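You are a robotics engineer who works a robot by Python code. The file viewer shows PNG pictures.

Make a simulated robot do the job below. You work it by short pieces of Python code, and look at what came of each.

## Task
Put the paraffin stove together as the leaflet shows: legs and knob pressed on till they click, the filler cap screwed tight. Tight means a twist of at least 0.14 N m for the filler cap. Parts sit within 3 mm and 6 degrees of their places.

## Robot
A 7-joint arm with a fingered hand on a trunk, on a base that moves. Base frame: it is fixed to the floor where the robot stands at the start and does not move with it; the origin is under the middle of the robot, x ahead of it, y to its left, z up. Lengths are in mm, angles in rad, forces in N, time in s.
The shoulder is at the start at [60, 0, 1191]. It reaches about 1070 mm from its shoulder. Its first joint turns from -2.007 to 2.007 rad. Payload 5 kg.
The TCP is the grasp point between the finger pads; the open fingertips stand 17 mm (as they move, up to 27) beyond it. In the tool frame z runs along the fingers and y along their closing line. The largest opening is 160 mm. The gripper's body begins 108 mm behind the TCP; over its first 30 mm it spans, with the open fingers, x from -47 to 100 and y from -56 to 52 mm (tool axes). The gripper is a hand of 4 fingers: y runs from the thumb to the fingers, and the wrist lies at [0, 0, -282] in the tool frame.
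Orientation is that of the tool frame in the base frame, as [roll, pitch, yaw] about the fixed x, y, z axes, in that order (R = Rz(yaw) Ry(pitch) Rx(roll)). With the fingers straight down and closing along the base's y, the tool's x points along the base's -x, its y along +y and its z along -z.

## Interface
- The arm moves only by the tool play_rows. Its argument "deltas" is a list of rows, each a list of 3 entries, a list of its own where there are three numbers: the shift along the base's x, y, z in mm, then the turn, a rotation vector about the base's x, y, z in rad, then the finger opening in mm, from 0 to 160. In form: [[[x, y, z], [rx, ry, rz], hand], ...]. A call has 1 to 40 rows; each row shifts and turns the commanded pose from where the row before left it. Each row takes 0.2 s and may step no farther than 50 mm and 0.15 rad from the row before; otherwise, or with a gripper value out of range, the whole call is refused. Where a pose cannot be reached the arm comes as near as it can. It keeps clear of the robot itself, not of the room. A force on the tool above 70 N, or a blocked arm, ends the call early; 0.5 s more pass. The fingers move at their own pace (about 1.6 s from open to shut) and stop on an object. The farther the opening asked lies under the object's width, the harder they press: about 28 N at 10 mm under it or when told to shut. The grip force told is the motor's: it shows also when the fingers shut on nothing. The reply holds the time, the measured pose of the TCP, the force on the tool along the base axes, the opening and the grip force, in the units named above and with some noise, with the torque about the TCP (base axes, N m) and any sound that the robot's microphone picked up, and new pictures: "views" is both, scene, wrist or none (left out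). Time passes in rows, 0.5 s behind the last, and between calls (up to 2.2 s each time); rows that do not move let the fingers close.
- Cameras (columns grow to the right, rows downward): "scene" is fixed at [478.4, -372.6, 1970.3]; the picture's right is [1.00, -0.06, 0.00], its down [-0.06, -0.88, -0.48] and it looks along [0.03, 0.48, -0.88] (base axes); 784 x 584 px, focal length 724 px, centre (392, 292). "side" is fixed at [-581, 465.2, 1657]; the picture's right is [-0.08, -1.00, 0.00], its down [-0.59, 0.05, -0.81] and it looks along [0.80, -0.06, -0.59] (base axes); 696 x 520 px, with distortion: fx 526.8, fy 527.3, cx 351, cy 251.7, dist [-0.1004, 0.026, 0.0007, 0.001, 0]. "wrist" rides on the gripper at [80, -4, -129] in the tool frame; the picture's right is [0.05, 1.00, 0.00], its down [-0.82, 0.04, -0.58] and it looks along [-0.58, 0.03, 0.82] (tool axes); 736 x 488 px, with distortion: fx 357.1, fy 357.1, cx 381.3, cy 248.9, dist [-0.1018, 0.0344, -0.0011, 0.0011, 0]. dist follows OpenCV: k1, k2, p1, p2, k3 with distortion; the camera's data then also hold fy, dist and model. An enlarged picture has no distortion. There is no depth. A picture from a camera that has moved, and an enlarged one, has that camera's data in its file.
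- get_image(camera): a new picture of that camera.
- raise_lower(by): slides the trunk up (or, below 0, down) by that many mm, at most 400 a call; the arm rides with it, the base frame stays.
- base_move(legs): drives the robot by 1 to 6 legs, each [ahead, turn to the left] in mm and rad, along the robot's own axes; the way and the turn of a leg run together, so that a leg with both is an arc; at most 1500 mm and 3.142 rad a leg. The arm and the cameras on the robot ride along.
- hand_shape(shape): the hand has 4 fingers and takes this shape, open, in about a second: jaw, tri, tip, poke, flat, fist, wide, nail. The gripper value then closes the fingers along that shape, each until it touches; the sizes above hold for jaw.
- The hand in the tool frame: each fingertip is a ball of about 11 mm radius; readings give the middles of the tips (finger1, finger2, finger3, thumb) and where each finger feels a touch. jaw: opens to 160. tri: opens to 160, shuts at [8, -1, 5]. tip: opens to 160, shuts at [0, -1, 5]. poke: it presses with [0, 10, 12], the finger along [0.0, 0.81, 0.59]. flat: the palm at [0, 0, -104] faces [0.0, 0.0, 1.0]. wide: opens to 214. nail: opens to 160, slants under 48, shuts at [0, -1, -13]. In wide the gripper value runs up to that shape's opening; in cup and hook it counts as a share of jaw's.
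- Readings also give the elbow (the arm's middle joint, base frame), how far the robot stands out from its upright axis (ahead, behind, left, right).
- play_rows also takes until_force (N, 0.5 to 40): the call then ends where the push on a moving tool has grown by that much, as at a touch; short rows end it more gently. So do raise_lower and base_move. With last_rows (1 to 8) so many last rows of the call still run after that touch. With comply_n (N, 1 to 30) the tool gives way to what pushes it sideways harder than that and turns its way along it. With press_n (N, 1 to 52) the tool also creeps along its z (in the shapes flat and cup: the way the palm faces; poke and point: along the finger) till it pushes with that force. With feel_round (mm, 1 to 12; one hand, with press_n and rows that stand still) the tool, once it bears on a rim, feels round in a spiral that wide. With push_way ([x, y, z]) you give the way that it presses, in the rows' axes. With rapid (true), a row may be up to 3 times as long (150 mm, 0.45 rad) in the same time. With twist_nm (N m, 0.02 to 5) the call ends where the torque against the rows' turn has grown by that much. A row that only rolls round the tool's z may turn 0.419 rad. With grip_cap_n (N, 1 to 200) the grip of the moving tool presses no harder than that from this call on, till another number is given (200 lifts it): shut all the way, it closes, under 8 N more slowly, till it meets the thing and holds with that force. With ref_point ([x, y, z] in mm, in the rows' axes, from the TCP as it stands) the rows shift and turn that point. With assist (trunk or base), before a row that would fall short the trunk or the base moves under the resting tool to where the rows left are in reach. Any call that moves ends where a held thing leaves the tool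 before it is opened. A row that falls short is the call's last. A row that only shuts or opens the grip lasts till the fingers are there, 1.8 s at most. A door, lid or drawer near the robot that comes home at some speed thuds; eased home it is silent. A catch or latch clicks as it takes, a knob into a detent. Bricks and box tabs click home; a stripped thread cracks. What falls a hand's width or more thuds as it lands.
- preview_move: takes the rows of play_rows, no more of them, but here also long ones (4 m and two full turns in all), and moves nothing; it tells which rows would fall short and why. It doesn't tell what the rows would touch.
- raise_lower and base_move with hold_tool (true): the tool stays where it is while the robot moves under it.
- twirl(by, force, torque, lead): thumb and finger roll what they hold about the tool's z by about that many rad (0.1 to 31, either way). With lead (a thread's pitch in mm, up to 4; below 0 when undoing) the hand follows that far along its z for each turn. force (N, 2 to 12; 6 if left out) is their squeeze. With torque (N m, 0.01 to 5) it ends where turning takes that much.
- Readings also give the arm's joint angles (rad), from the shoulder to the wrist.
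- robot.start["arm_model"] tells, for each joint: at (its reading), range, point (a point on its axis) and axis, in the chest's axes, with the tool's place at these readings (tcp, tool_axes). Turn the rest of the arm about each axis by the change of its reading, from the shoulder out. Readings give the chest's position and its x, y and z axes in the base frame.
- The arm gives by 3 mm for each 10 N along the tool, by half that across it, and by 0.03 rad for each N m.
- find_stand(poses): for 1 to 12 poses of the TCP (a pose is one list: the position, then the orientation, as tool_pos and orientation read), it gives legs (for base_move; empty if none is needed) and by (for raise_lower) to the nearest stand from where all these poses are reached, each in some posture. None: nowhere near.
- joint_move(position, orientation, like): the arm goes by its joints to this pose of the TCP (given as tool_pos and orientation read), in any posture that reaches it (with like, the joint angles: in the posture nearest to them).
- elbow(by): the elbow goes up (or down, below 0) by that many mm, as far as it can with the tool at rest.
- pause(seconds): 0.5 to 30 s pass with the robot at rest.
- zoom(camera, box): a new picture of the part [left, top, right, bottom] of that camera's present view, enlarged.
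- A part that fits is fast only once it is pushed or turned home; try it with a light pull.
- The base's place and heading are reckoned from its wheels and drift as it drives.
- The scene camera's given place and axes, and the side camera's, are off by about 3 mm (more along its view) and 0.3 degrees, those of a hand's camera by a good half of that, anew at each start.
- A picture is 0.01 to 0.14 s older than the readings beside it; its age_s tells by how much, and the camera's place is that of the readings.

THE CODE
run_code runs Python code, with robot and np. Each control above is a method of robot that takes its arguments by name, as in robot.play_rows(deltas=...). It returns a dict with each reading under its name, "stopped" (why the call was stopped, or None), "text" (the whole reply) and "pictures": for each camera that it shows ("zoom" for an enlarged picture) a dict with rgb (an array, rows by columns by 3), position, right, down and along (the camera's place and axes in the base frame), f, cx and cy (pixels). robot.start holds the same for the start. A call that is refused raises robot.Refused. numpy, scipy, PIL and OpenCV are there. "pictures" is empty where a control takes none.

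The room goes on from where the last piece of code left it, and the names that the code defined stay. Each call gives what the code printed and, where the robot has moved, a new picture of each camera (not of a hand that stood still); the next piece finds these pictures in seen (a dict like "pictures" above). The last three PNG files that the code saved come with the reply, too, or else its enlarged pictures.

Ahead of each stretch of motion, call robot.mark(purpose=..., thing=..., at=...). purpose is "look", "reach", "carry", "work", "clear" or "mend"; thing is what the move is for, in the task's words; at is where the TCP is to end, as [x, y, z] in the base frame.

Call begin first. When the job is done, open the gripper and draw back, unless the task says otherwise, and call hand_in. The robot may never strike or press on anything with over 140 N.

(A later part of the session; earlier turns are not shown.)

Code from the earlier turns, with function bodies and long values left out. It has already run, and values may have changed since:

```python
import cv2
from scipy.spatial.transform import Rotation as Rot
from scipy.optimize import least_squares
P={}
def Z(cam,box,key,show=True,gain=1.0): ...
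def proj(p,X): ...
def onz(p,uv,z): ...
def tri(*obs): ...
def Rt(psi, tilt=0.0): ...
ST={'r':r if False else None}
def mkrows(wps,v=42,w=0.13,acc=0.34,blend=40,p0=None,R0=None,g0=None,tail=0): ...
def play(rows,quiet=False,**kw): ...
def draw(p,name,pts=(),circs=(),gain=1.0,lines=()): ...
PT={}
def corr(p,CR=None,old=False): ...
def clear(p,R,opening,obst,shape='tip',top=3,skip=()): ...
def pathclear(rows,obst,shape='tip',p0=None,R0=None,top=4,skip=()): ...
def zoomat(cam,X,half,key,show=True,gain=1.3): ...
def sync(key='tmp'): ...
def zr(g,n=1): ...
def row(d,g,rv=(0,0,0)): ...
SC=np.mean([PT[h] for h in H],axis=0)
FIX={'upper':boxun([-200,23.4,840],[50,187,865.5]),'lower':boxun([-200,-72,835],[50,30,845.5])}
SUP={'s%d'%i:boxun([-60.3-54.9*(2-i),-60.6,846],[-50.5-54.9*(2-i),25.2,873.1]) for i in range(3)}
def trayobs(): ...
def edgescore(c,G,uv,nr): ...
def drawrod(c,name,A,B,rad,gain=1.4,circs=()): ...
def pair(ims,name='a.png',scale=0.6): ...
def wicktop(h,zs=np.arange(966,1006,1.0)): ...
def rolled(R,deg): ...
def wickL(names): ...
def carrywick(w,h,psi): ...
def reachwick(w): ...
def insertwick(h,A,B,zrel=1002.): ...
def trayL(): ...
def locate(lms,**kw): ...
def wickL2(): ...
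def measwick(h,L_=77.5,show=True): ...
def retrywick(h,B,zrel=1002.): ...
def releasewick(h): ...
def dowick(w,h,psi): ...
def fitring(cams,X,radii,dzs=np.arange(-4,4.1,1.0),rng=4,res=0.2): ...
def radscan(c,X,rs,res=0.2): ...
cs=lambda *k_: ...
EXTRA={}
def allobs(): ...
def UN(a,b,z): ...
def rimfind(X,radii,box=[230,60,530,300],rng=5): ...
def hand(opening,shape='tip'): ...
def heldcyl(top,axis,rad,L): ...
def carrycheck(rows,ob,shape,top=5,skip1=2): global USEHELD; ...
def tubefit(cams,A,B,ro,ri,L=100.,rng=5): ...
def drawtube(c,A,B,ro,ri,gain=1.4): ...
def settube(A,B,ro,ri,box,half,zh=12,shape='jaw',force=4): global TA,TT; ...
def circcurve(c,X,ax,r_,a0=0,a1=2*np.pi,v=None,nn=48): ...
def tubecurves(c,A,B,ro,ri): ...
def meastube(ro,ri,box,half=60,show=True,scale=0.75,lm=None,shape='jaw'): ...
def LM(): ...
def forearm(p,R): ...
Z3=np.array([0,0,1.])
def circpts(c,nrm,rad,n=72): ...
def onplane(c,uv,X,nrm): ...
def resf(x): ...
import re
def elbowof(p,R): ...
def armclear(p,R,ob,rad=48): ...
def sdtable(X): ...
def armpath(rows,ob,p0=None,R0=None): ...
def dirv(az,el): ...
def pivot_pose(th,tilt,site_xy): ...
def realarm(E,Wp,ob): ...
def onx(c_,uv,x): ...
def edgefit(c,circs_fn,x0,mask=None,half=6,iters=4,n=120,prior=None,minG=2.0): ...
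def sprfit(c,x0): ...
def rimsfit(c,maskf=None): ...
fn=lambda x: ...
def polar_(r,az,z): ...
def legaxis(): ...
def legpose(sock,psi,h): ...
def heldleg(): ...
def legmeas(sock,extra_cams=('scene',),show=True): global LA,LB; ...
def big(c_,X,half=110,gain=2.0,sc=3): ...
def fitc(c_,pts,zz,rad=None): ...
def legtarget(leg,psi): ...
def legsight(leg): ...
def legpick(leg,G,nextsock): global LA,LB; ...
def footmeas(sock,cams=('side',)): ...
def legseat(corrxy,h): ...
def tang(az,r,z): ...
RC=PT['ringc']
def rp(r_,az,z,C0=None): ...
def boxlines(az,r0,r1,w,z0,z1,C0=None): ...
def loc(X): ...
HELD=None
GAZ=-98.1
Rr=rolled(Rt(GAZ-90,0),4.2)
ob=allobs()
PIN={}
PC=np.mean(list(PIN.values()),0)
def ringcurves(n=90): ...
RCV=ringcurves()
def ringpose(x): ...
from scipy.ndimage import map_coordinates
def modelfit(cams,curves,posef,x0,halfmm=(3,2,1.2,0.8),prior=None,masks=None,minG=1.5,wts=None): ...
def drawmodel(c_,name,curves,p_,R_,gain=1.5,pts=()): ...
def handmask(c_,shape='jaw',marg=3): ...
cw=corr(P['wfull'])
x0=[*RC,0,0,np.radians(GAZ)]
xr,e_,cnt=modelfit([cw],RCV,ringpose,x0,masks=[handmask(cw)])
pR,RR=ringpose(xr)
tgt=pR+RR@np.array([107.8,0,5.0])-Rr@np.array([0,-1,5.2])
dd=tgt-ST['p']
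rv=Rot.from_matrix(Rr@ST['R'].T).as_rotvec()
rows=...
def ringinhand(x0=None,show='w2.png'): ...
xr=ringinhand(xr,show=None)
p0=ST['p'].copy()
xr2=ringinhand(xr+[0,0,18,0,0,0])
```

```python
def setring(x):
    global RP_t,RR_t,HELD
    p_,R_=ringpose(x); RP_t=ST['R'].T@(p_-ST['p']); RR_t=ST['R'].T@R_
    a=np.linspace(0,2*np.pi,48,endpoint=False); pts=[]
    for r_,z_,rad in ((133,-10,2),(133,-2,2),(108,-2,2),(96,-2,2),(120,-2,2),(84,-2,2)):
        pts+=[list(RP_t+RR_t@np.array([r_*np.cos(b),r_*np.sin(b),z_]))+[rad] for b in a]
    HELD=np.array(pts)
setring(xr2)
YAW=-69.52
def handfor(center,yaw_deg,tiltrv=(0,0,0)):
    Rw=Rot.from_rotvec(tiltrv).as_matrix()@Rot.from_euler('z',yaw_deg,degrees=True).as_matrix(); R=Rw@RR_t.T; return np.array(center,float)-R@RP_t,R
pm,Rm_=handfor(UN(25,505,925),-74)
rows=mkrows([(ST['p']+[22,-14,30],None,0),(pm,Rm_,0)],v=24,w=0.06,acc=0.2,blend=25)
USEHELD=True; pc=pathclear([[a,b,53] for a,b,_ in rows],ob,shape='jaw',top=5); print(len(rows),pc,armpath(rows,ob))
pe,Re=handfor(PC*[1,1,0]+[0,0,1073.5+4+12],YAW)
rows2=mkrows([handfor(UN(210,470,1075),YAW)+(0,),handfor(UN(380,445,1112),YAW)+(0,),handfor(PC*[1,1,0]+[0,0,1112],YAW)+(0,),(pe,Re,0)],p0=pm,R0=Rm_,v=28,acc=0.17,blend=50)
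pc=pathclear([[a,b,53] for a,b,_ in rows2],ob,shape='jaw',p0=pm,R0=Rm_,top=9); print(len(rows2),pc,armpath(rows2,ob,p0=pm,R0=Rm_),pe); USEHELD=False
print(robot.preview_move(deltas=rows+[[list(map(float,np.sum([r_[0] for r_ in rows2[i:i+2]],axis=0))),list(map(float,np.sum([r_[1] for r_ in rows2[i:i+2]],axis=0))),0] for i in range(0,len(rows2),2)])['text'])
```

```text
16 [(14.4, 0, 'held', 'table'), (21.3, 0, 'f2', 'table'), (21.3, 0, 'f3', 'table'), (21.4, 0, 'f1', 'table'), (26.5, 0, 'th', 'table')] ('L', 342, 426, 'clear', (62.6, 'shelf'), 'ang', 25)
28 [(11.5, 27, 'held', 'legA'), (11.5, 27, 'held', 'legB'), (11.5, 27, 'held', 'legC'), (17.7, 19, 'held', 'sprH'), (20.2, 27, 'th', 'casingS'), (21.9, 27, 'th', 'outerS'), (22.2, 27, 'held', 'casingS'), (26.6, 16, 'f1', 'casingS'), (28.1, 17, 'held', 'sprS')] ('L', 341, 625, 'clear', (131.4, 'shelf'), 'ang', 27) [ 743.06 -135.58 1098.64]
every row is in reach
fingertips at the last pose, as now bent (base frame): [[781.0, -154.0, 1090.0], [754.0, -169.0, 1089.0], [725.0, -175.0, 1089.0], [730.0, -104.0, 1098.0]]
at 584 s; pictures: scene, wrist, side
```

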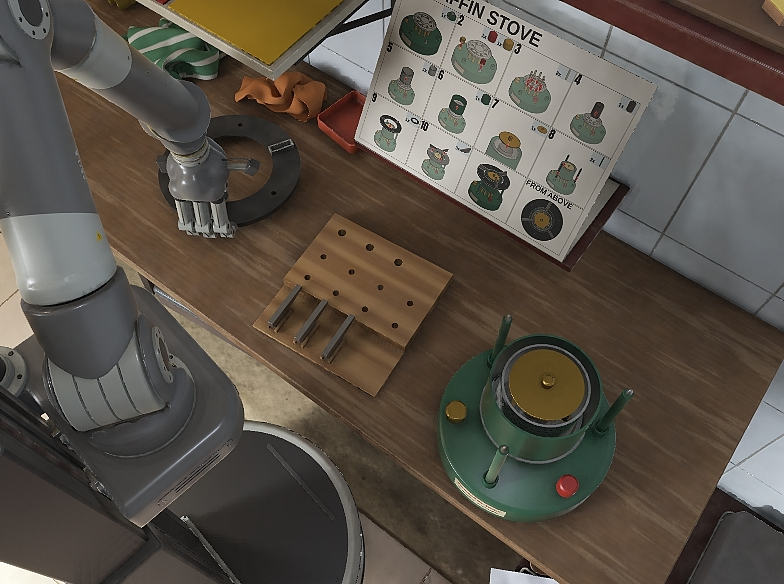

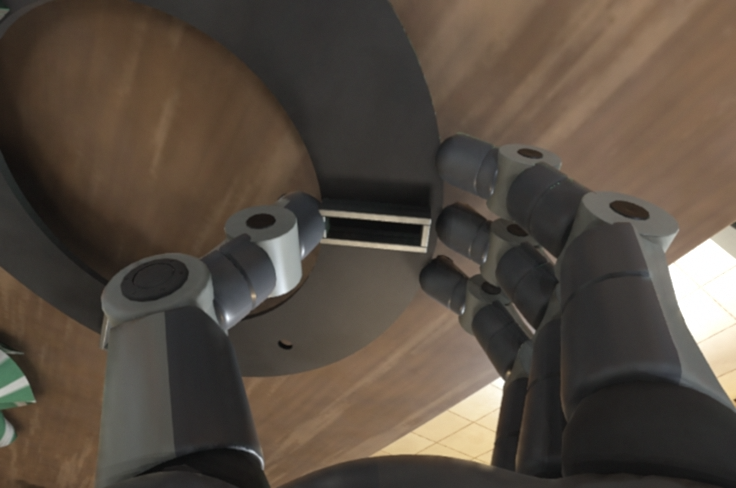

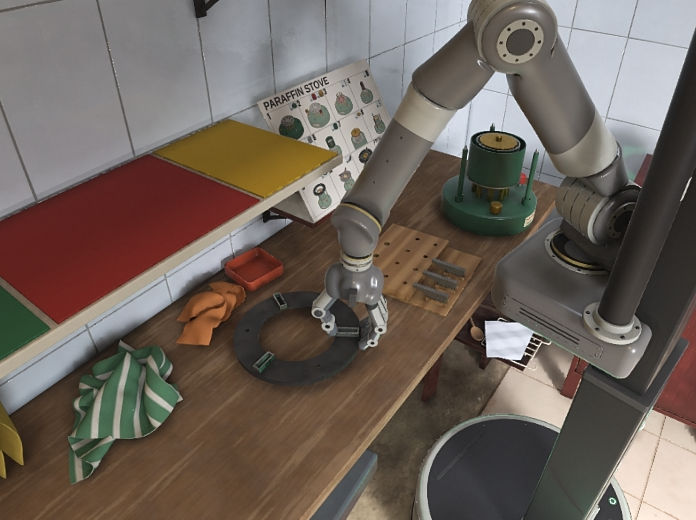

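```python
r=play(rows)
def ringguess():
    p_=ST['p']+ST['R']@RP_t; R_=ST['R']@RR_t; yaw=np.arctan2(R_[1,0],R_[0,0]); rv=Rot.from_matrix(R_@Rot.from_euler('z',-yaw).as_matrix()).as_rotvec(); return np.array([*p_,rv[0],rv[1],yaw])
sync(); RP0,RR0=RP_t.copy(),RR_t.copy()
x=ringinhand(ringguess(),show=None); setring(x)
dp=RP_t-RP0; dr=np.degrees(Rot.from_matrix(RR_t@RR0.T).as_rotvec()); print('creep',dp,dr,r['elbow'])
if r['stopped'] is None and np.linalg.norm(dp)<2.5 and np.linalg.norm(dr)<1.3 and r['finger_force']>18:
    pe,Re=handfor(PC*[1,1,0]+[0,0,1073.5+4+10],YAW)
    rows2=mkrows([handfor(UN(210,470,1075),YAW)+(0,),handfor(UN(380,445,1113),YAW)+(0,),handfor(PC*[1,1,0]+[0,0,1113],YAW)+(0,),(pe,Re,0)],v=28,acc=0.17,blend=50)
    r=play(rows2); sync()
    x=ringinhand(ringguess())
    zoomat('side',PC,72,'zd',gain=1.5); zoomat('scene',PC,125,'zs',gain=1.5)
```

```text
t 587.6 pos [383.2, 257.1, 934.4] psi -164.0 z [-0.02  0.09 -1.  ] F [-0.4, 0.0, -3.7] M [-0.31, -0.07, 0.01] w 44.5 ff 24.2 stop None
    fingertips: [[29.1, 29.2, 6.0], [0.5, 33.1, 6.2], [-30.3, 28.7, 5.9], [-0.2, -36.5, 4.3]]
    touch: [[28.9, 20.5, 8.0], [-0.1, 25.3, 8.0], [-29.1, 22.4, 7.7], [-0.4, -27.6, 2.9]]
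    joint angles: [-0.476, 0.272, -0.305, 2.443, 0.265, 0.468, 1.705]
    joints allow a turn about the tool's z of: [2.967, -5.934]
    stops so far: 1
ring [350.7 364.  924.6] [ -0.32   0.13 -73.9 ] 0.11 110 | hand in ring frame: pinch [108.    0.7   4.2]
tips in ring frame [[138.0, 29.8, 1.0], [141.8, 1.2, 0.1], [137.4, -29.6, 0.3], [72.7, 0.6, 8.4]]
creep [0.01 0.17 0.57] [-0.23 -0.26 -0.05] [238.4, 93.9, 1551.2]
t 593.6 pos [743.6, -138.7, 1095.6] psi -159.4 z [-0.03  0.1  -0.99] F [0.7, 0.2, -3.4] M [-0.36, -0.15, 0.01] w 44.5 ff 23.4 stop None
    fingertips: [[29.1, 29.2, 6.0], [0.5, 33.1, 6.2], [-30.3, 28.7, 5.9], [-0.2, -36.5, 4.3]]
    touch: [[29.1, 21.6, 8.4], [-0.1, 24.8, 6.5], [-28.9, 22.2, 7.0], [0.2, -28.0, 2.9]]
    joint angles: [0.44, 0.604, -0.705, 1.51, 0.056, 1.484, 0.241]
    joints allow a turn about the tool's z of: [4.014, -3.665]
    stops so far: 1
ring [ 702.5  -33.9 1085.7] [ -0.44   0.74 -69.18] 0.12 107 | hand in ring frame: pinch [108.4   0.5   4.6]
tips in ring frame [[138.5, 29.6, 1.5], [142.2, 1.0, 0.2], [137.8, -29.8, 0.1], [73.2, 0.4, 9.1]]
at 594 s; pictures: scene, wrist, side, w2.png, zd.png, zs.png
```

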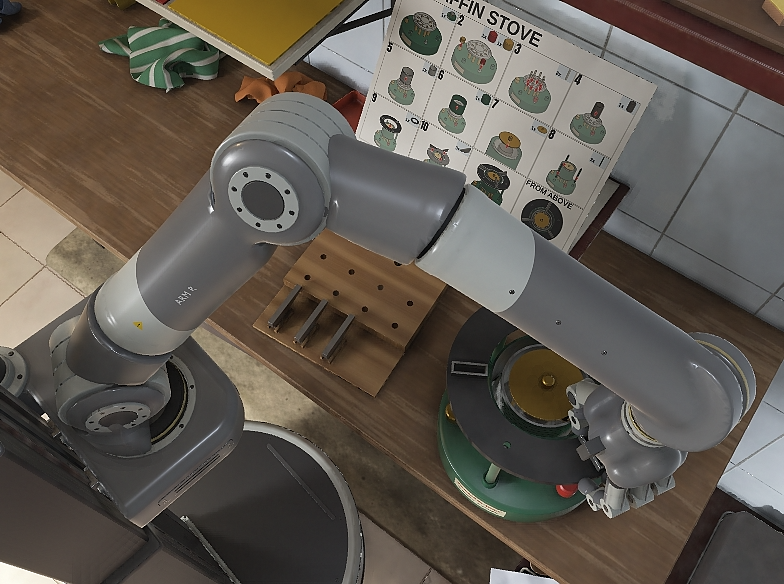

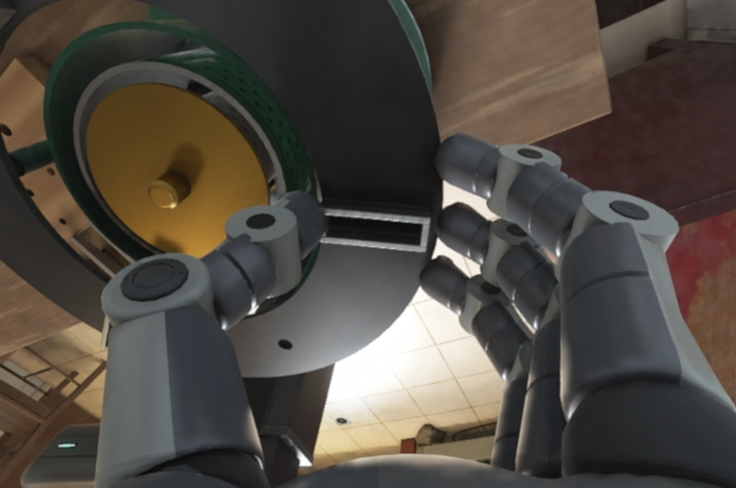

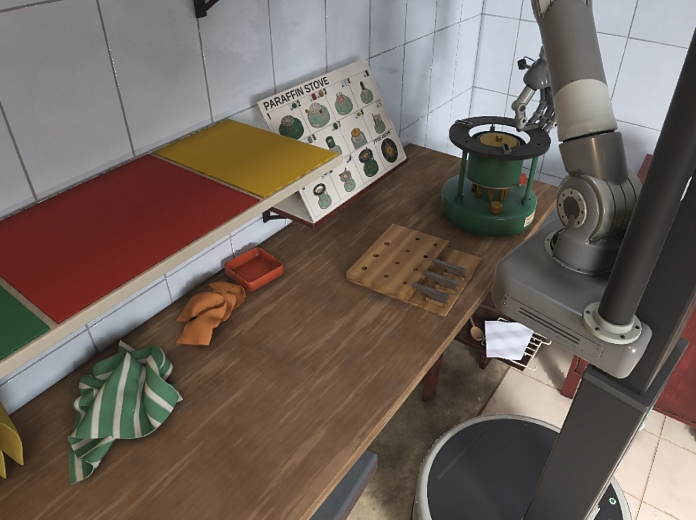

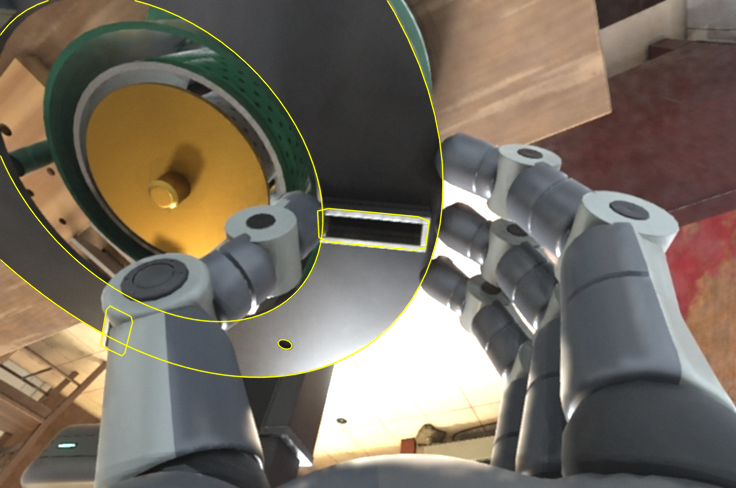

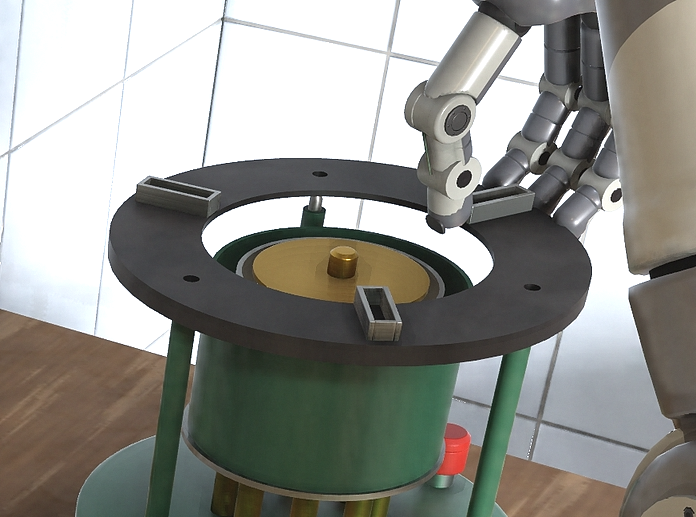

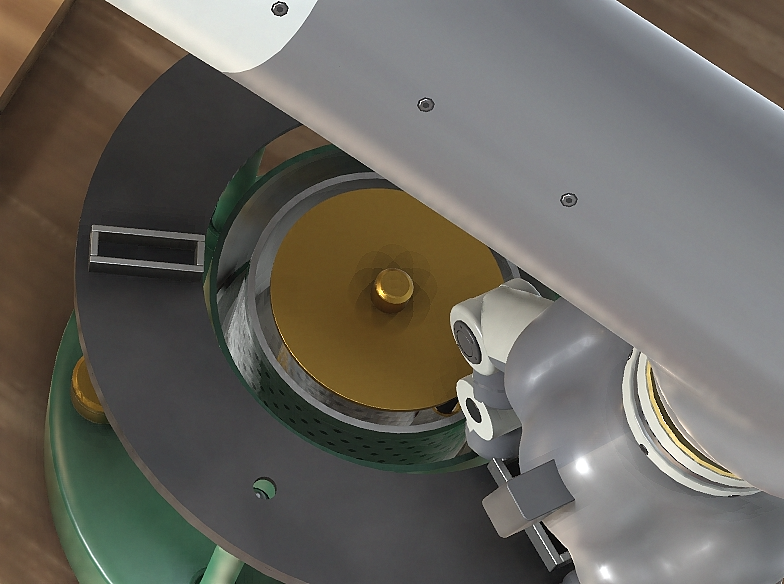

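```python
def ringfixed(x0,show=True):
    zd_=corr(zoomat('side',PC+[0,0,5],62,'zd',show=False)); zs_=corr(zoomat('scene',PC+[-25,-20,5],105,'zs',show=False))
    E=np.array(ST['r']['elbow']); Wp=ST['p']-282*ST['R'][:,2]; arm=np.array([Wp+(E-Wp)*s for s in np.linspace(0,1,16)])
    def mk(c_):
        hm=handmask(c_,marg=6); o=np.array(c_['position']); V=arm-o
        def m(nm,X,uv):
            d_=X-o; d_/=np.linalg.norm(d_); al=V@d_; pe=np.sqrt((V*V).sum(1)-al*al); return hm(nm,X,uv) and not np.any(pe<62)
        return m
    x,e_,cnt=modelfit([zd_,zs_],RCV,ringpose,x0,masks=[mk(zd_),mk(zs_)],halfmm=(3,2,1.0,0.7),minG=1.0); p_,R_=ringpose(x)
    print('ring',p_.round(2),np.degrees(x[3:]).round(2),e_,cnt)
    for nm,az_ in (('C',60),('B',180),('A',300)):
        H=p_+R_@(108*dirv(az_,0)); print(nm,'hole top - pin tip',(H-PIN[nm]).round(2))
    if show: drawmodel(zd_,'a.png',RCV,p_,R_,pts=list(PIN.values())); drawmodel(zs_,'b.png',RCV,p_,R_,pts=list(PIN.values()))
    return x
xf=ringfixed(x)
```

```text
ring [ 704.84  -34.14 1084.53] [ -0.4    0.59 -69.33] 0.14 {(0, 'out'): 77, (0, 'in'): 72, (0, 'h0'): 20, (0, 'h1'): 20, (0, 'h2'): 20, (0, 'b0'): 12, (0, 'b1'): 23, (0, 'b2'): 25, (1, 'out'): 21, (1, 'in'): 20, (1, 'h2'): 18, (1, 'b2'): 19}
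C hole top - pin tip [ 0.98 -0.66  9.9 ]
B hole top - pin tip [ 0.45 -0.92 10.64]
A hole top - pin tip [ 1.34 -1.05 12.48]
at 594 s; pictures: a.png, b.png
```

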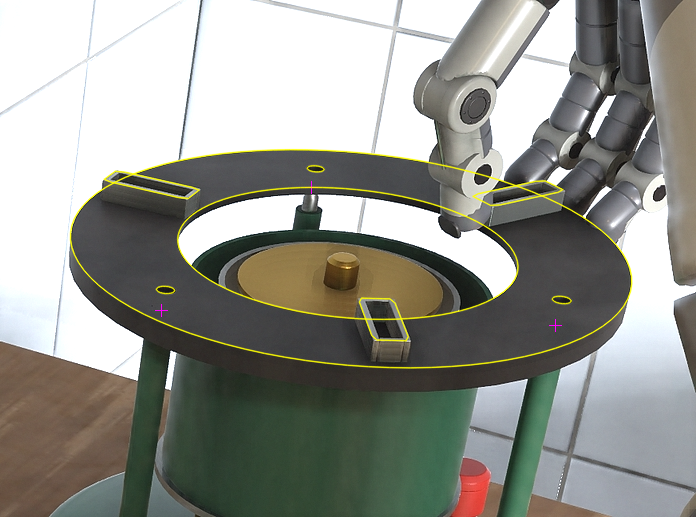

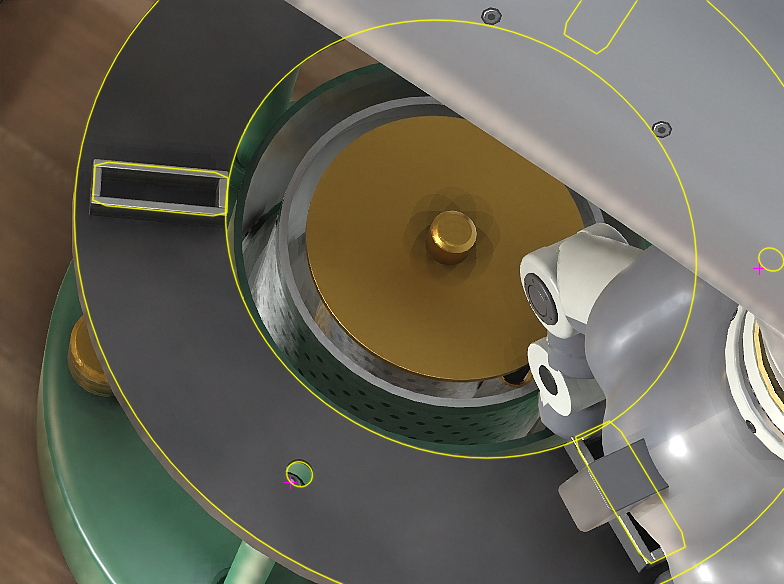

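```python
p_,R_=ringpose(xf); ref=ST['R']@RP_t
rv=np.radians([0.0,-0.5,-0.19])
rows=[row([-0.92,0.88,-2.5],0,rv),row([0,0,-2.5],0)]+[row([0,0,-2],0) for _ in range(3)]+[row([0,0,-1.2],0) for _ in range(5)]
z0=ST['r']['tool_pos'][2]
r=play(rows,until_force=2.5,ref_point=[float(v) for v in ref]); print('sank',z0-r['tool_pos'][2])
sync(); xg=xf.copy(); xg[:3]=[*PC[:2],xf[2]-(z0-r['tool_pos'][2])]; xg[4]-=np.radians(0.5)
xf2=ringfixed(xg)
```

```text
t 596.1 pos [741.2, -138.5, 1079.7] psi -159.8 z [-0.01  0.09 -0.99] F [-0.5, -0.1, -2.6] M [-0.32, -0.13, -0.02] w 44.3 ff 23.8 stop None
    fingertips: [[29.1, 29.2, 6.0], [0.5, 33.1, 6.2], [-30.2, 30.5, 6.3], [-0.2, -36.5, 4.3]]
    touch: [[28.9, 21.0, 7.9], [-0.4, 25.5, 6.6], [-29.5, 22.1, 7.2], [-0.1, -27.9, 2.7]]
    joint angles: [0.435, 0.611, -0.703, 1.545, 0.091, 1.426, 0.257]
    joints allow a turn about the tool's z of: [4.014, -3.665]
    stops so far: 1
sank 15.899999999999864
ring [ 703.84  -33.43 1068.27] [ -0.14  -0.19 -69.65] 0.18 {(0, 'out'): 77, (0, 'in'): 62, (0, 'h0'): 14, (0, 'h1'): 10, (0, 'h2'): 14, (0, 'b0'): 12, (0, 'b1'): 23, (0, 'b2'): 25, (1, 'out'): 21, (1, 'in'): 29, (1, 'h2'): 14, (1, 'b2'): 19}
C hole top - pin tip [-0.12 -0.54 -4.99]
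B hole top - pin tip [ 0.02  0.   -5.67]
A hole top - pin tip [-0.14  0.04 -5.1 ]
at 596 s; pictures: scene, wrist, side, a.png, b.png
```

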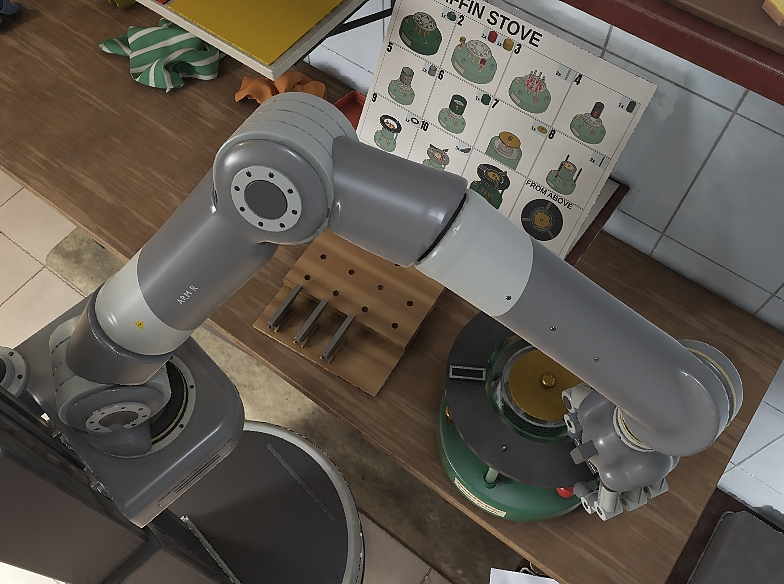

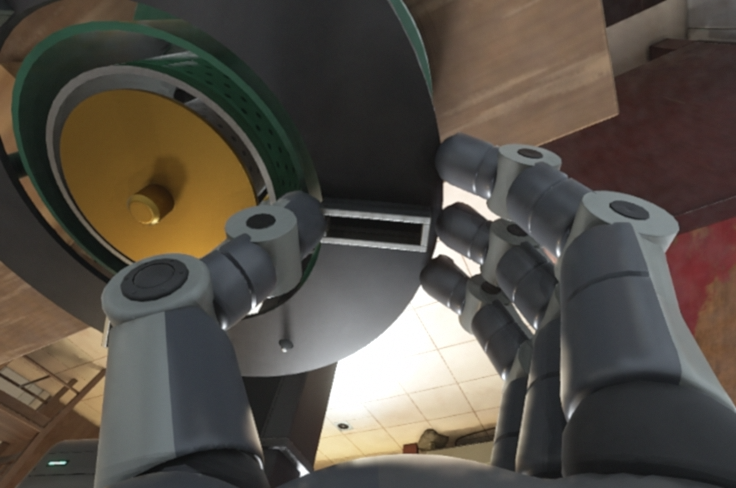

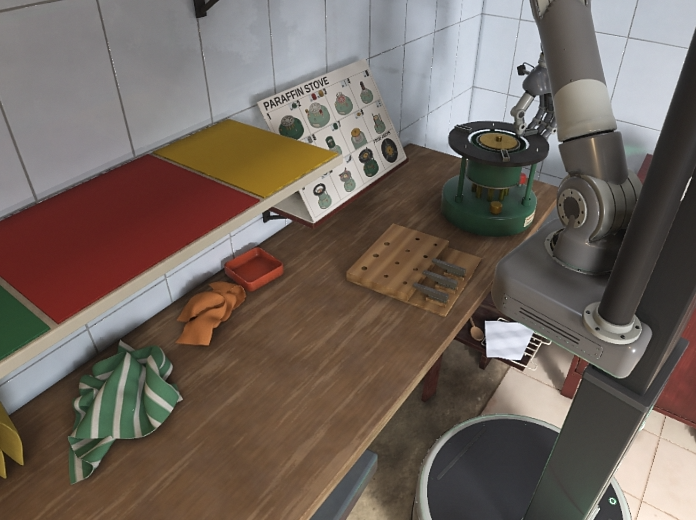

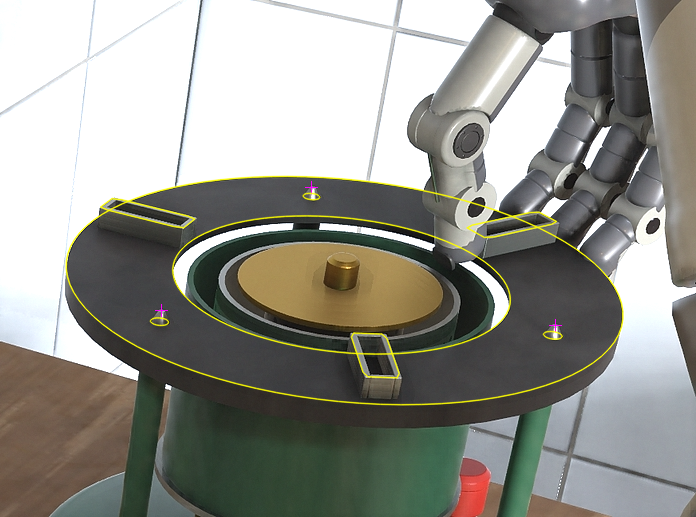

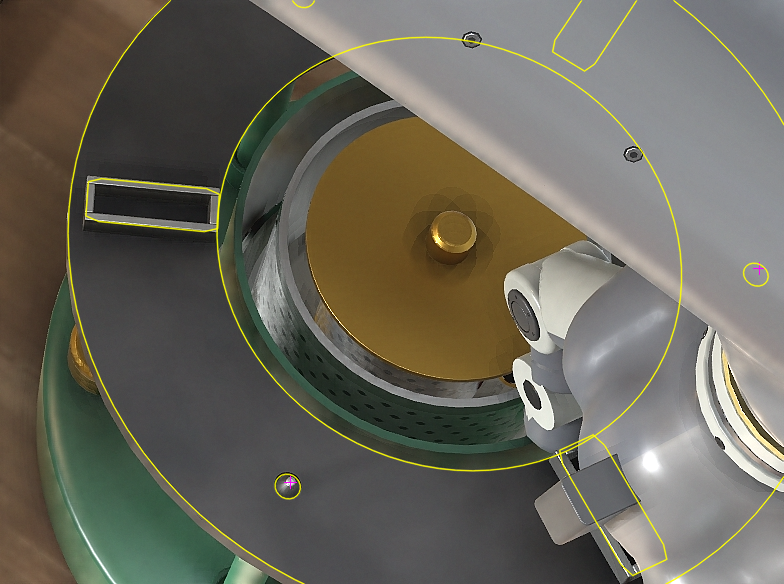

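```python
z0=ST['r']['tool_pos'][2]
r=play([row([0,0,-1.0],0)]*3,until_force=2.0); print('sank',z0-r['tool_pos'][2])
HELD=None; sync(); p0=ST['p'].copy()
robot.mark(purpose='clear',thing='top ring',at=[float(v) for v in p0+[0,0,45]])
r=play(zr(54,2)+mkrows([(p0+[0,0,24],None,56),(p0+[-6,4,48],None,60)],g0=54,v=16,acc=0.4,blend=8),until_force=None) if False else play(zr(54,2)+mkrows([(p0+[0,0,24],None,56),(p0+[-6,4,48],None,60)],g0=54,v=16,acc=0.4,blend=8))
sync(); xg=xf2.copy(); xg[2]=1064.5; xg[3:5]=0
xf3=ringfixed(xg)
```

```text
t 596.8 pos [741.7, -138.7, 1076.7] psi -159.8 z [-0.01  0.1  -0.99] F [-0.5, -0.5, -1.8] M [-0.29, -0.12, -0.01] w 44.3 ff 24.2 stop None
    fingertips: [[29.1, 29.2, 6.0], [0.5, 33.1, 6.2], [-30.2, 30.5, 6.3], [-0.2, -36.5, 4.3]]
    touch: [[29.0, 20.9, 8.3], [1.0, 25.1, 6.3], [-29.6, 21.6, 6.9], [-0.1, -28.1, 4.3]]
    joint angles: [0.436, 0.613, -0.702, 1.546, 0.094, 1.421, 0.257]
    joints allow a turn about the tool's z of: [4.014, -3.665]
    stops so far: 1
sank 3.0
t 599.5 pos [735.1, -133.7, 1125.2] psi -159.8 z [-0.01  0.1  -0.99] F [0.2, -0.5, 0.1] M [-0.01, 0.03, 0.0] w 58.8 ff 0.0 stop None
    fingertips: [[29.4, 39.7, 6.4], [0.7, 40.0, 6.3], [-30.7, 39.5, 5.9], [-0.3, -42.3, 3.9]]
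    joint angles: [0.414, 0.548, -0.721, 1.515, 0.01, 1.52, 0.26]
    joints allow a turn about the tool's z of: [4.014, -3.665]
    stops so far: 1
ring [ 703.97  -34.03 1065.35] [  0.07   0.02 -69.74] 0.14 {(0, 'out'): 84, (0, 'in'): 81, (0, 'h0'): 16, (0, 'h1'): 13, (0, 'h2'): 17, (0, 'b0'): 25, (0, 'b1'): 24, (0, 'b2'): 24, (1, 'out'): 22, (1, 'in'): 31, (1, 'h2'): 14, (1, 'b0'): 4, (1, 'b2'): 16}
C hole top - pin tip [-0.02 -1.31 -8.36]
B hole top - pin tip [ 0.31 -0.54 -8.1 ]
A hole top - pin tip [-0.14 -0.45 -8.07]
at 600 s; pictures: scene, wrist, side, a.png, b.png
```

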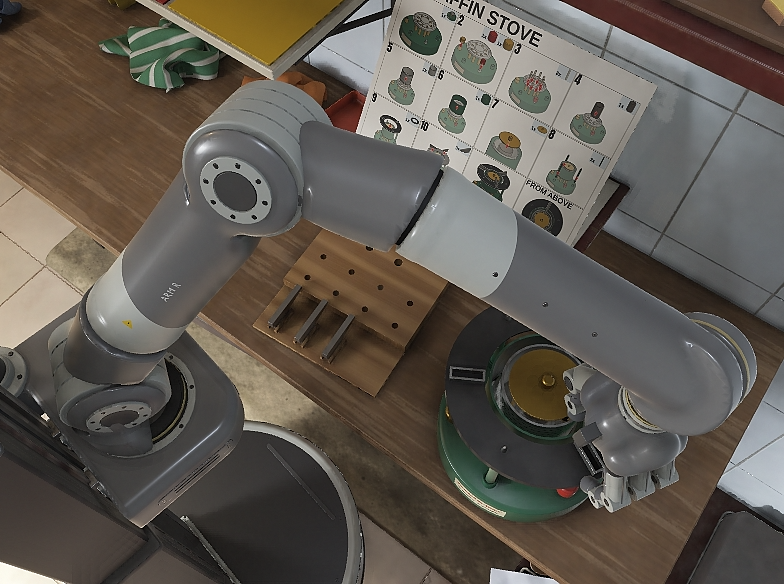

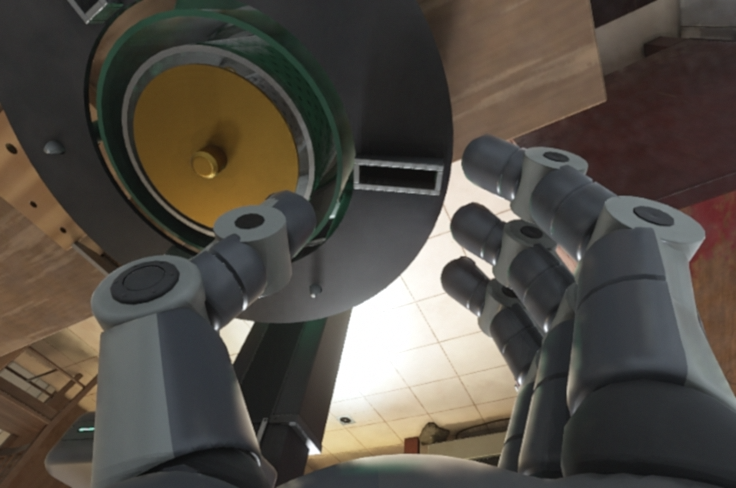

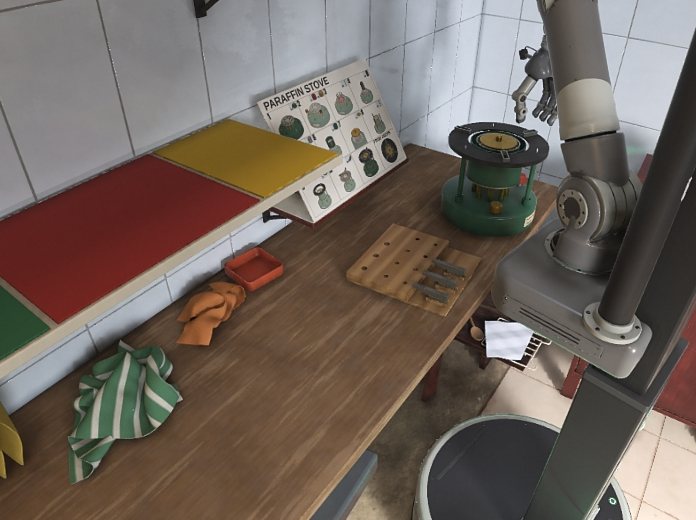

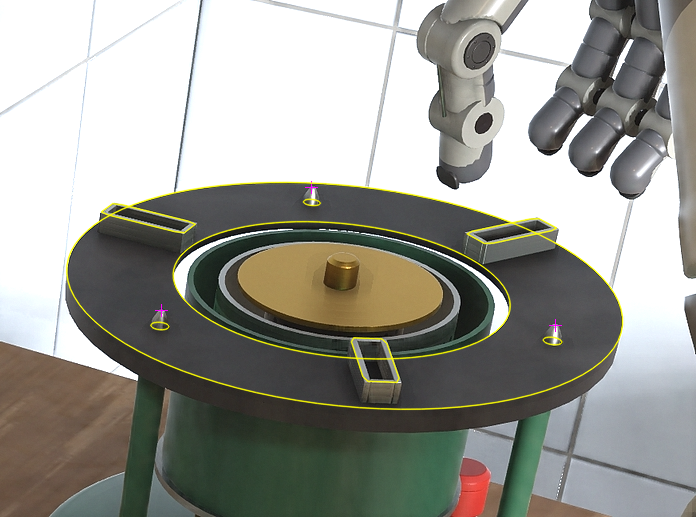

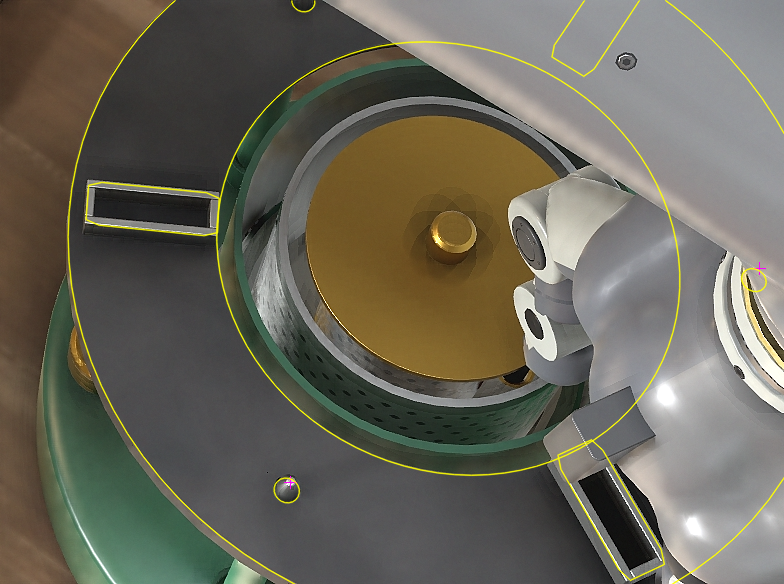

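```python
pRing,RRing=ringpose(xf3)
for k in range(3): print(k,[PT['s%d%s'%(k,j)].round(1).tolist() for j in 'abcd'])
Sm=np.mean([PT['s1'+j] for j in 'abcd'],0)
zoomat('side',Sm-[0,0,10],32,'zd',gain=1.5); zoomat('scene',Sm-[0,0,10],58,'zs',gain=1.6)
Z('side',[335,130,415,200],'zl',gain=1.2)
print(SUP,FIX)
```

```text
0 [[350.7, 251.2, 873.0], [358.8, 245.3, 873.0], [301.2, 181.6, 873.0], [309.2, 175.6, 873.0]]
1 [[395.6, 219.6, 873.0], [403.5, 214.1, 873.0], [346.0, 149.6, 873.0], [353.8, 143.9, 873.0]]
2 [[440.5, 187.9, 873.0], [448.2, 182.6, 873.1], [391.1, 118.2, 873.0], [398.7, 112.3, 873.1]]
{'s0': <function boxun.<locals>.f at 0x7fde6e1a5800>, 's1': <function boxun.<locals>.f at 0x7fde6e1a51c0>, 's2': <function boxun.<locals>.f at 0x7fde6e1a4f40>} {'upper': <function boxun.<locals>.f at 0x7fde6e1a56c0>, 'lower': <function boxun.<locals>.f at 0x7fde6e1a72e0>}
at 600 s; pictures: zd.png, zs.png, zl.png
```

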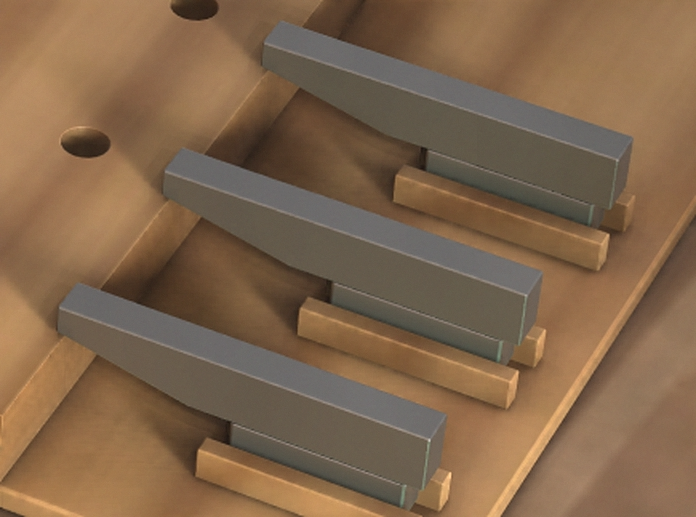

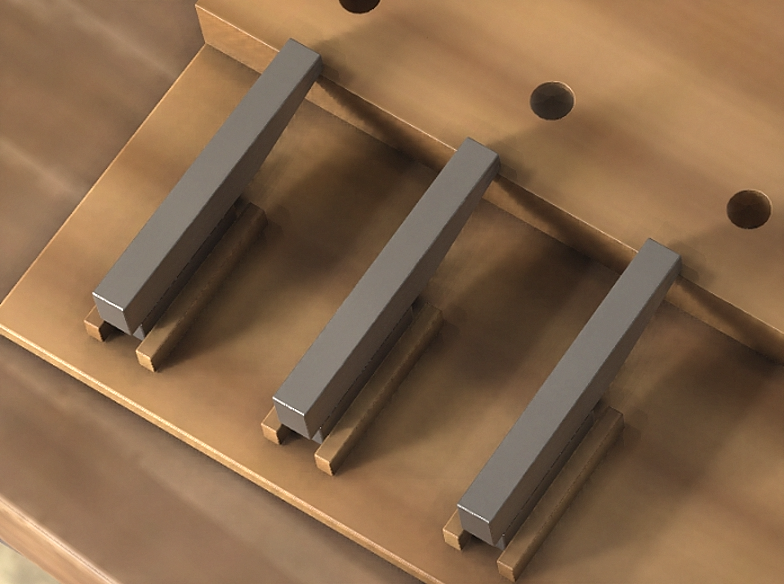

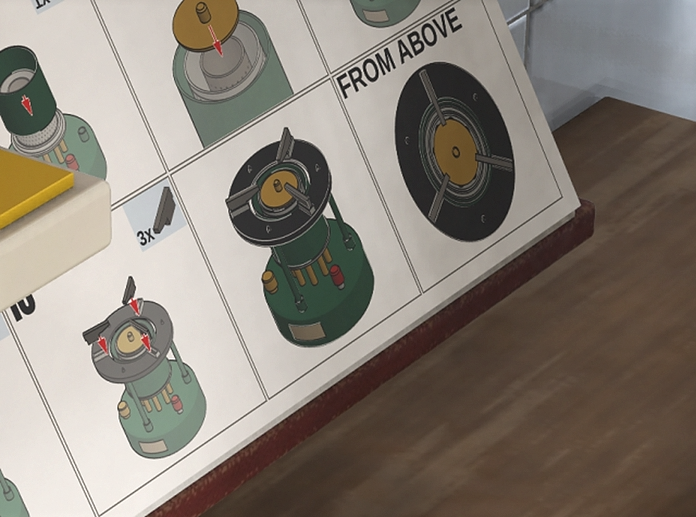

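```python
def supframe(k):
    a,b,c_,d_=[PT['s%d%s'%(k,j)] for j in 'abcd']; e=(a+b-c_-d_)*[1,1,0]; e/=np.linalg.norm(e); o=(c_+d_)/2; return o,np.stack([e,np.cross(Z3,e),Z3],1)
o1,R1=supframe(1); print([np.degrees(np.arctan2(supframe(k)[1][1,0],supframe(k)[1][0,0])).round(2) for k in range(3)])
zd_=corr(zoomat('side',o1+R1@[40,0,-12],20,'zd',show=False)); zs_=corr(zoomat('scene',o1+R1@[25,0,-12],28,'zs',show=False))
draw(zd_,'a.png',gain=1.7); draw(zs_,'b.png',gain=2.2)
zb_=corr(zoomat('scene',pRing+RRing@(106*dirv(240,0))+[0,0,8],30,'zb',show=False)); draw(zb_,'c.png',gain=1.8)
```

```text
[np.float64(54.58), np.float64(54.7), np.float64(54.77)]
at 600 s; pictures: a.png, b.png, c.png
```

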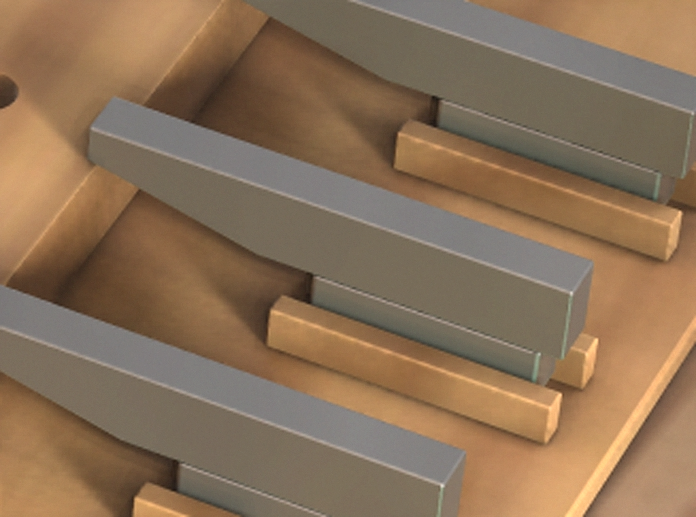

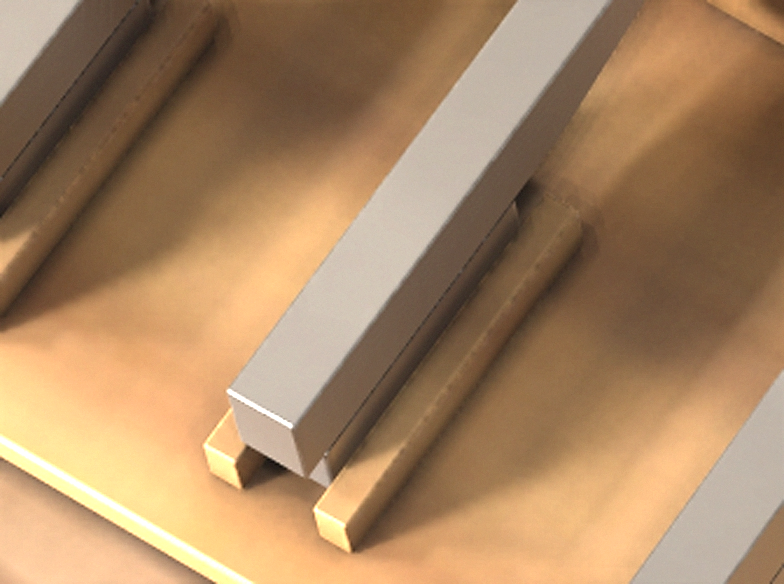

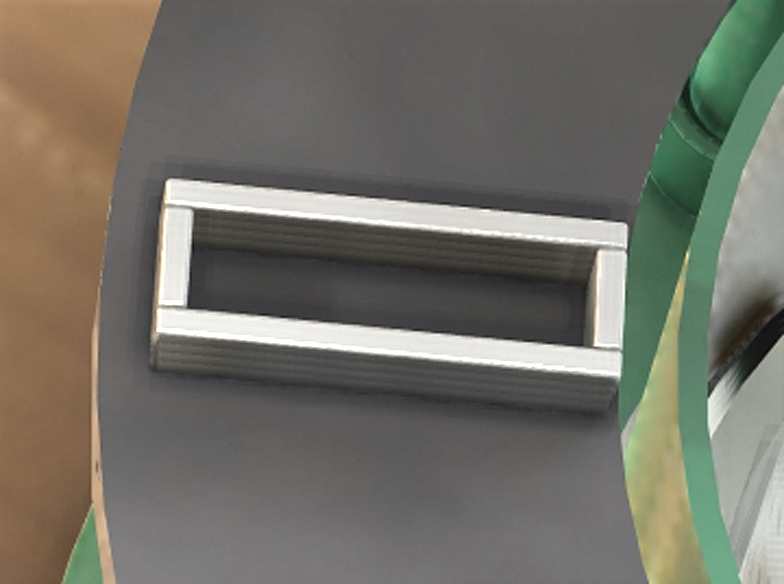

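```python
def sl(X): return (R1.T@(X-o1)).round(1)
for nm,uv,yy in (('top nose',(90,126),5),('nose low',(89,160),5),('taper end',(252,253),5),('top thick',(571,293),5),('bot thick',(564,359),5),('foot front top',(312,275),4.5),('foot rear top',(540,353),4.5),('foot rear low',(537,383),4.5),('foot front low',(311,304),4.5),('rail top',(548,412),9.3),('rail bot',(546,445),9.3)):
    print(nm,sl(onplane(zd_,uv,o1+R1@[0,yy,0],R1[:,1])))
for nm,uv,yy in (('top thick R',(293,423),-5),('bot thick R',(306,477),-5),('foot rear R',(327,455),-4.5),('foot rear R low',(331,486),-4.5),('foot front',(516,203),-4.5),('rail top',(346,524),-9.3),('rail bot',(353,552),-9.3)):
    print(nm,sl(onplane(zs_,uv,o1+R1@[0,yy,0],R1[:,1])))
print('rails',sl(tri((zd_,(548,412)),(zs_,(204,447)))[0]),sl(tri((zd_,(561,394)),(zs_,(236,462)))[0]),sl(tri((zd_,(587,355)),(zs_,(314,511)))[0]),sl(tri((zd_,(598,338)),(zs_,(346,524)))[0]))
eb=RRing@dirv(240,0); tb=np.cross(Z3,eb)
for nm,uv in (('slot o1',(193,209)),('slot o2',(187,307)),('slot i1',(597,250)),('slot i2',(592,347)),('box o1',(165,180)),('box o2',(156,333)),('box i1',(628,225)),('box i2',(621,376))):
    X=onz(zb_,uv,pRing[2]+10.8)-pRing; print(nm,round(X@eb,1),round(X@tb,1))
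```

```text
top nose [85.5  5.   1. ]
nose low [85.1  5.  -6. ]
taper end [ 54.8   5.  -13.5]
top thick [0.2 5.  0.8]
bot thick [ -0.3   5.  -12.9]
foot front top [ 44.2   4.5 -14.2]
foot rear top [  4.    4.5 -13.8]
foot rear low [  3.7   4.5 -20.1]
foot front low [ 43.7   4.5 -20.2]
rail top [ -0.2   9.3 -21.1]
rail bot [ -0.7   9.3 -28. ]
top thick R [ 0. -5.  2.]
bot thick R [ -0.2  -5.  -13. ]
foot rear R [  4.4  -4.5 -15.7]
foot rear R low [  3.7  -4.5 -23.4]
foot front [ 44.4  -4.5 -16.2]
rail top [  0.2  -9.3 -22.4]
rail bot [  0.1  -9.3 -30.6]
rails [ -0.8  10.5 -20.2] [ -0.9   5.8 -19.6] [ -1.   -5.9 -19.8] [ -0.9 -10.4 -19.3]
slot o1 126.8 -5.7
slot o2 126.7 5.0
slot i1 85.7 -5.6
slot i2 85.7 5.0
box o1 129.9 -8.6
box o2 129.6 8.2
box i1 82.7 -8.7
box i2 82.7 7.8
at 600 s; pictures: none, as the robot has not moved
```

```python
EXTRA.pop('ring',None); EXTRA['ringS']=(pRing.copy(),135,1053,1065.5)
def obbox(o,R_,lo,hi):
    lo=np.array(lo,float);hi=np.array(hi,float)
    def f(X):
        Q=(X-o)@R_; d_=np.maximum(lo-Q,Q-hi); return np.linalg.norm(np.maximum(d_,0),axis=1)+np.minimum(d_.max(1),0)
    return f
def slotframe(i):
    # frame of a seated support: origin = top of its thick end, x toward the nose
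    e=RRing@dirv(120*i,0); e=e*[1,1,0]; e/=np.linalg.norm(e); return pRing+e*130.25+Z3*28,np.stack([-e,np.cross(Z3,-e),Z3],1)
for i in range(3):
    o_,R_=slotframe(i); EXTRA['box%d'%i]=obbox(o_,R_,[0.5,-8.3,-28],[47.6,8.3,-17.2]); print(i,o_.round(1),np.degrees(np.arctan2(R_[1,0],R_[0,0])).round(2))
PJ=np.array([0,0,5.]); GP=np.array([36,0,-6.5])
def supgrasp(o_,R_,tilt):
    psi=np.degrees(np.arctan2(R_[1,0],R_[0,0]))-180; R=rolled(Rt(psi,tilt),-4.3); return o_+R_@GP-R@PJ,R
o2,R2=supframe(2); o2=o2+[0,0,0.6]
pg,Rg=supgrasp(o2,R2,4); ph=pg+[0,0,34]; ob=allobs(); sync()
rows=mkrows([(UN(400,420,1118),None,40),(ph+[25,-5,90],Rg,20),(ph,Rg,18)],v=42,acc=0.34,blend=60)
pc=pathclear(rows,ob,shape='jaw',top=5); print(len(rows),pc,armpath(rows,ob),clear(pg,Rg,16,ob,'jaw',top=7),armclear(pg,Rg,ob))
print(robot.preview_move(deltas=rows+[row([0,0,-34],16)])['text'])
```

```text
0 [ 749.1 -156.2 1093.3] 110.26
1 [ 787.2   66.1 1093.3] -129.74
2 [ 575.6  -12.  1093.3] -9.74
16 [(13.1, 8, 'f1', 'ringS'), (18.5, 6, 'f3', 'box2'), (18.9, 15, 'f1', 's2'), (19.3, 15, 'th', 's2'), (19.4, 7, 'f2', 'ringS')] ('L', 315, 614, 'clear', (126.9, 'high'), 'ang', 26) [(2.0, 'f3', 's2'), (2.1, 'f1', 's2'), (2.1, 'f2', 's2'), (3.2, 'th', 's2'), (6.8, 'f1', 'upper'), (7.4, 'th', 's1'), (8.1, 'th', 'lower')] (317, [(117.6, 'high'), (193.4, 'ringS')], 20)
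every row is in reach
fingertips at the last pose, as now bent (base frame): [[466.0, 143.0, 866.0], [449.0, 119.0, 869.0], [432.0, 94.0, 871.0], [382.0, 166.0, 865.0]]
at 600 s; pictures: scene, wrist, side
```

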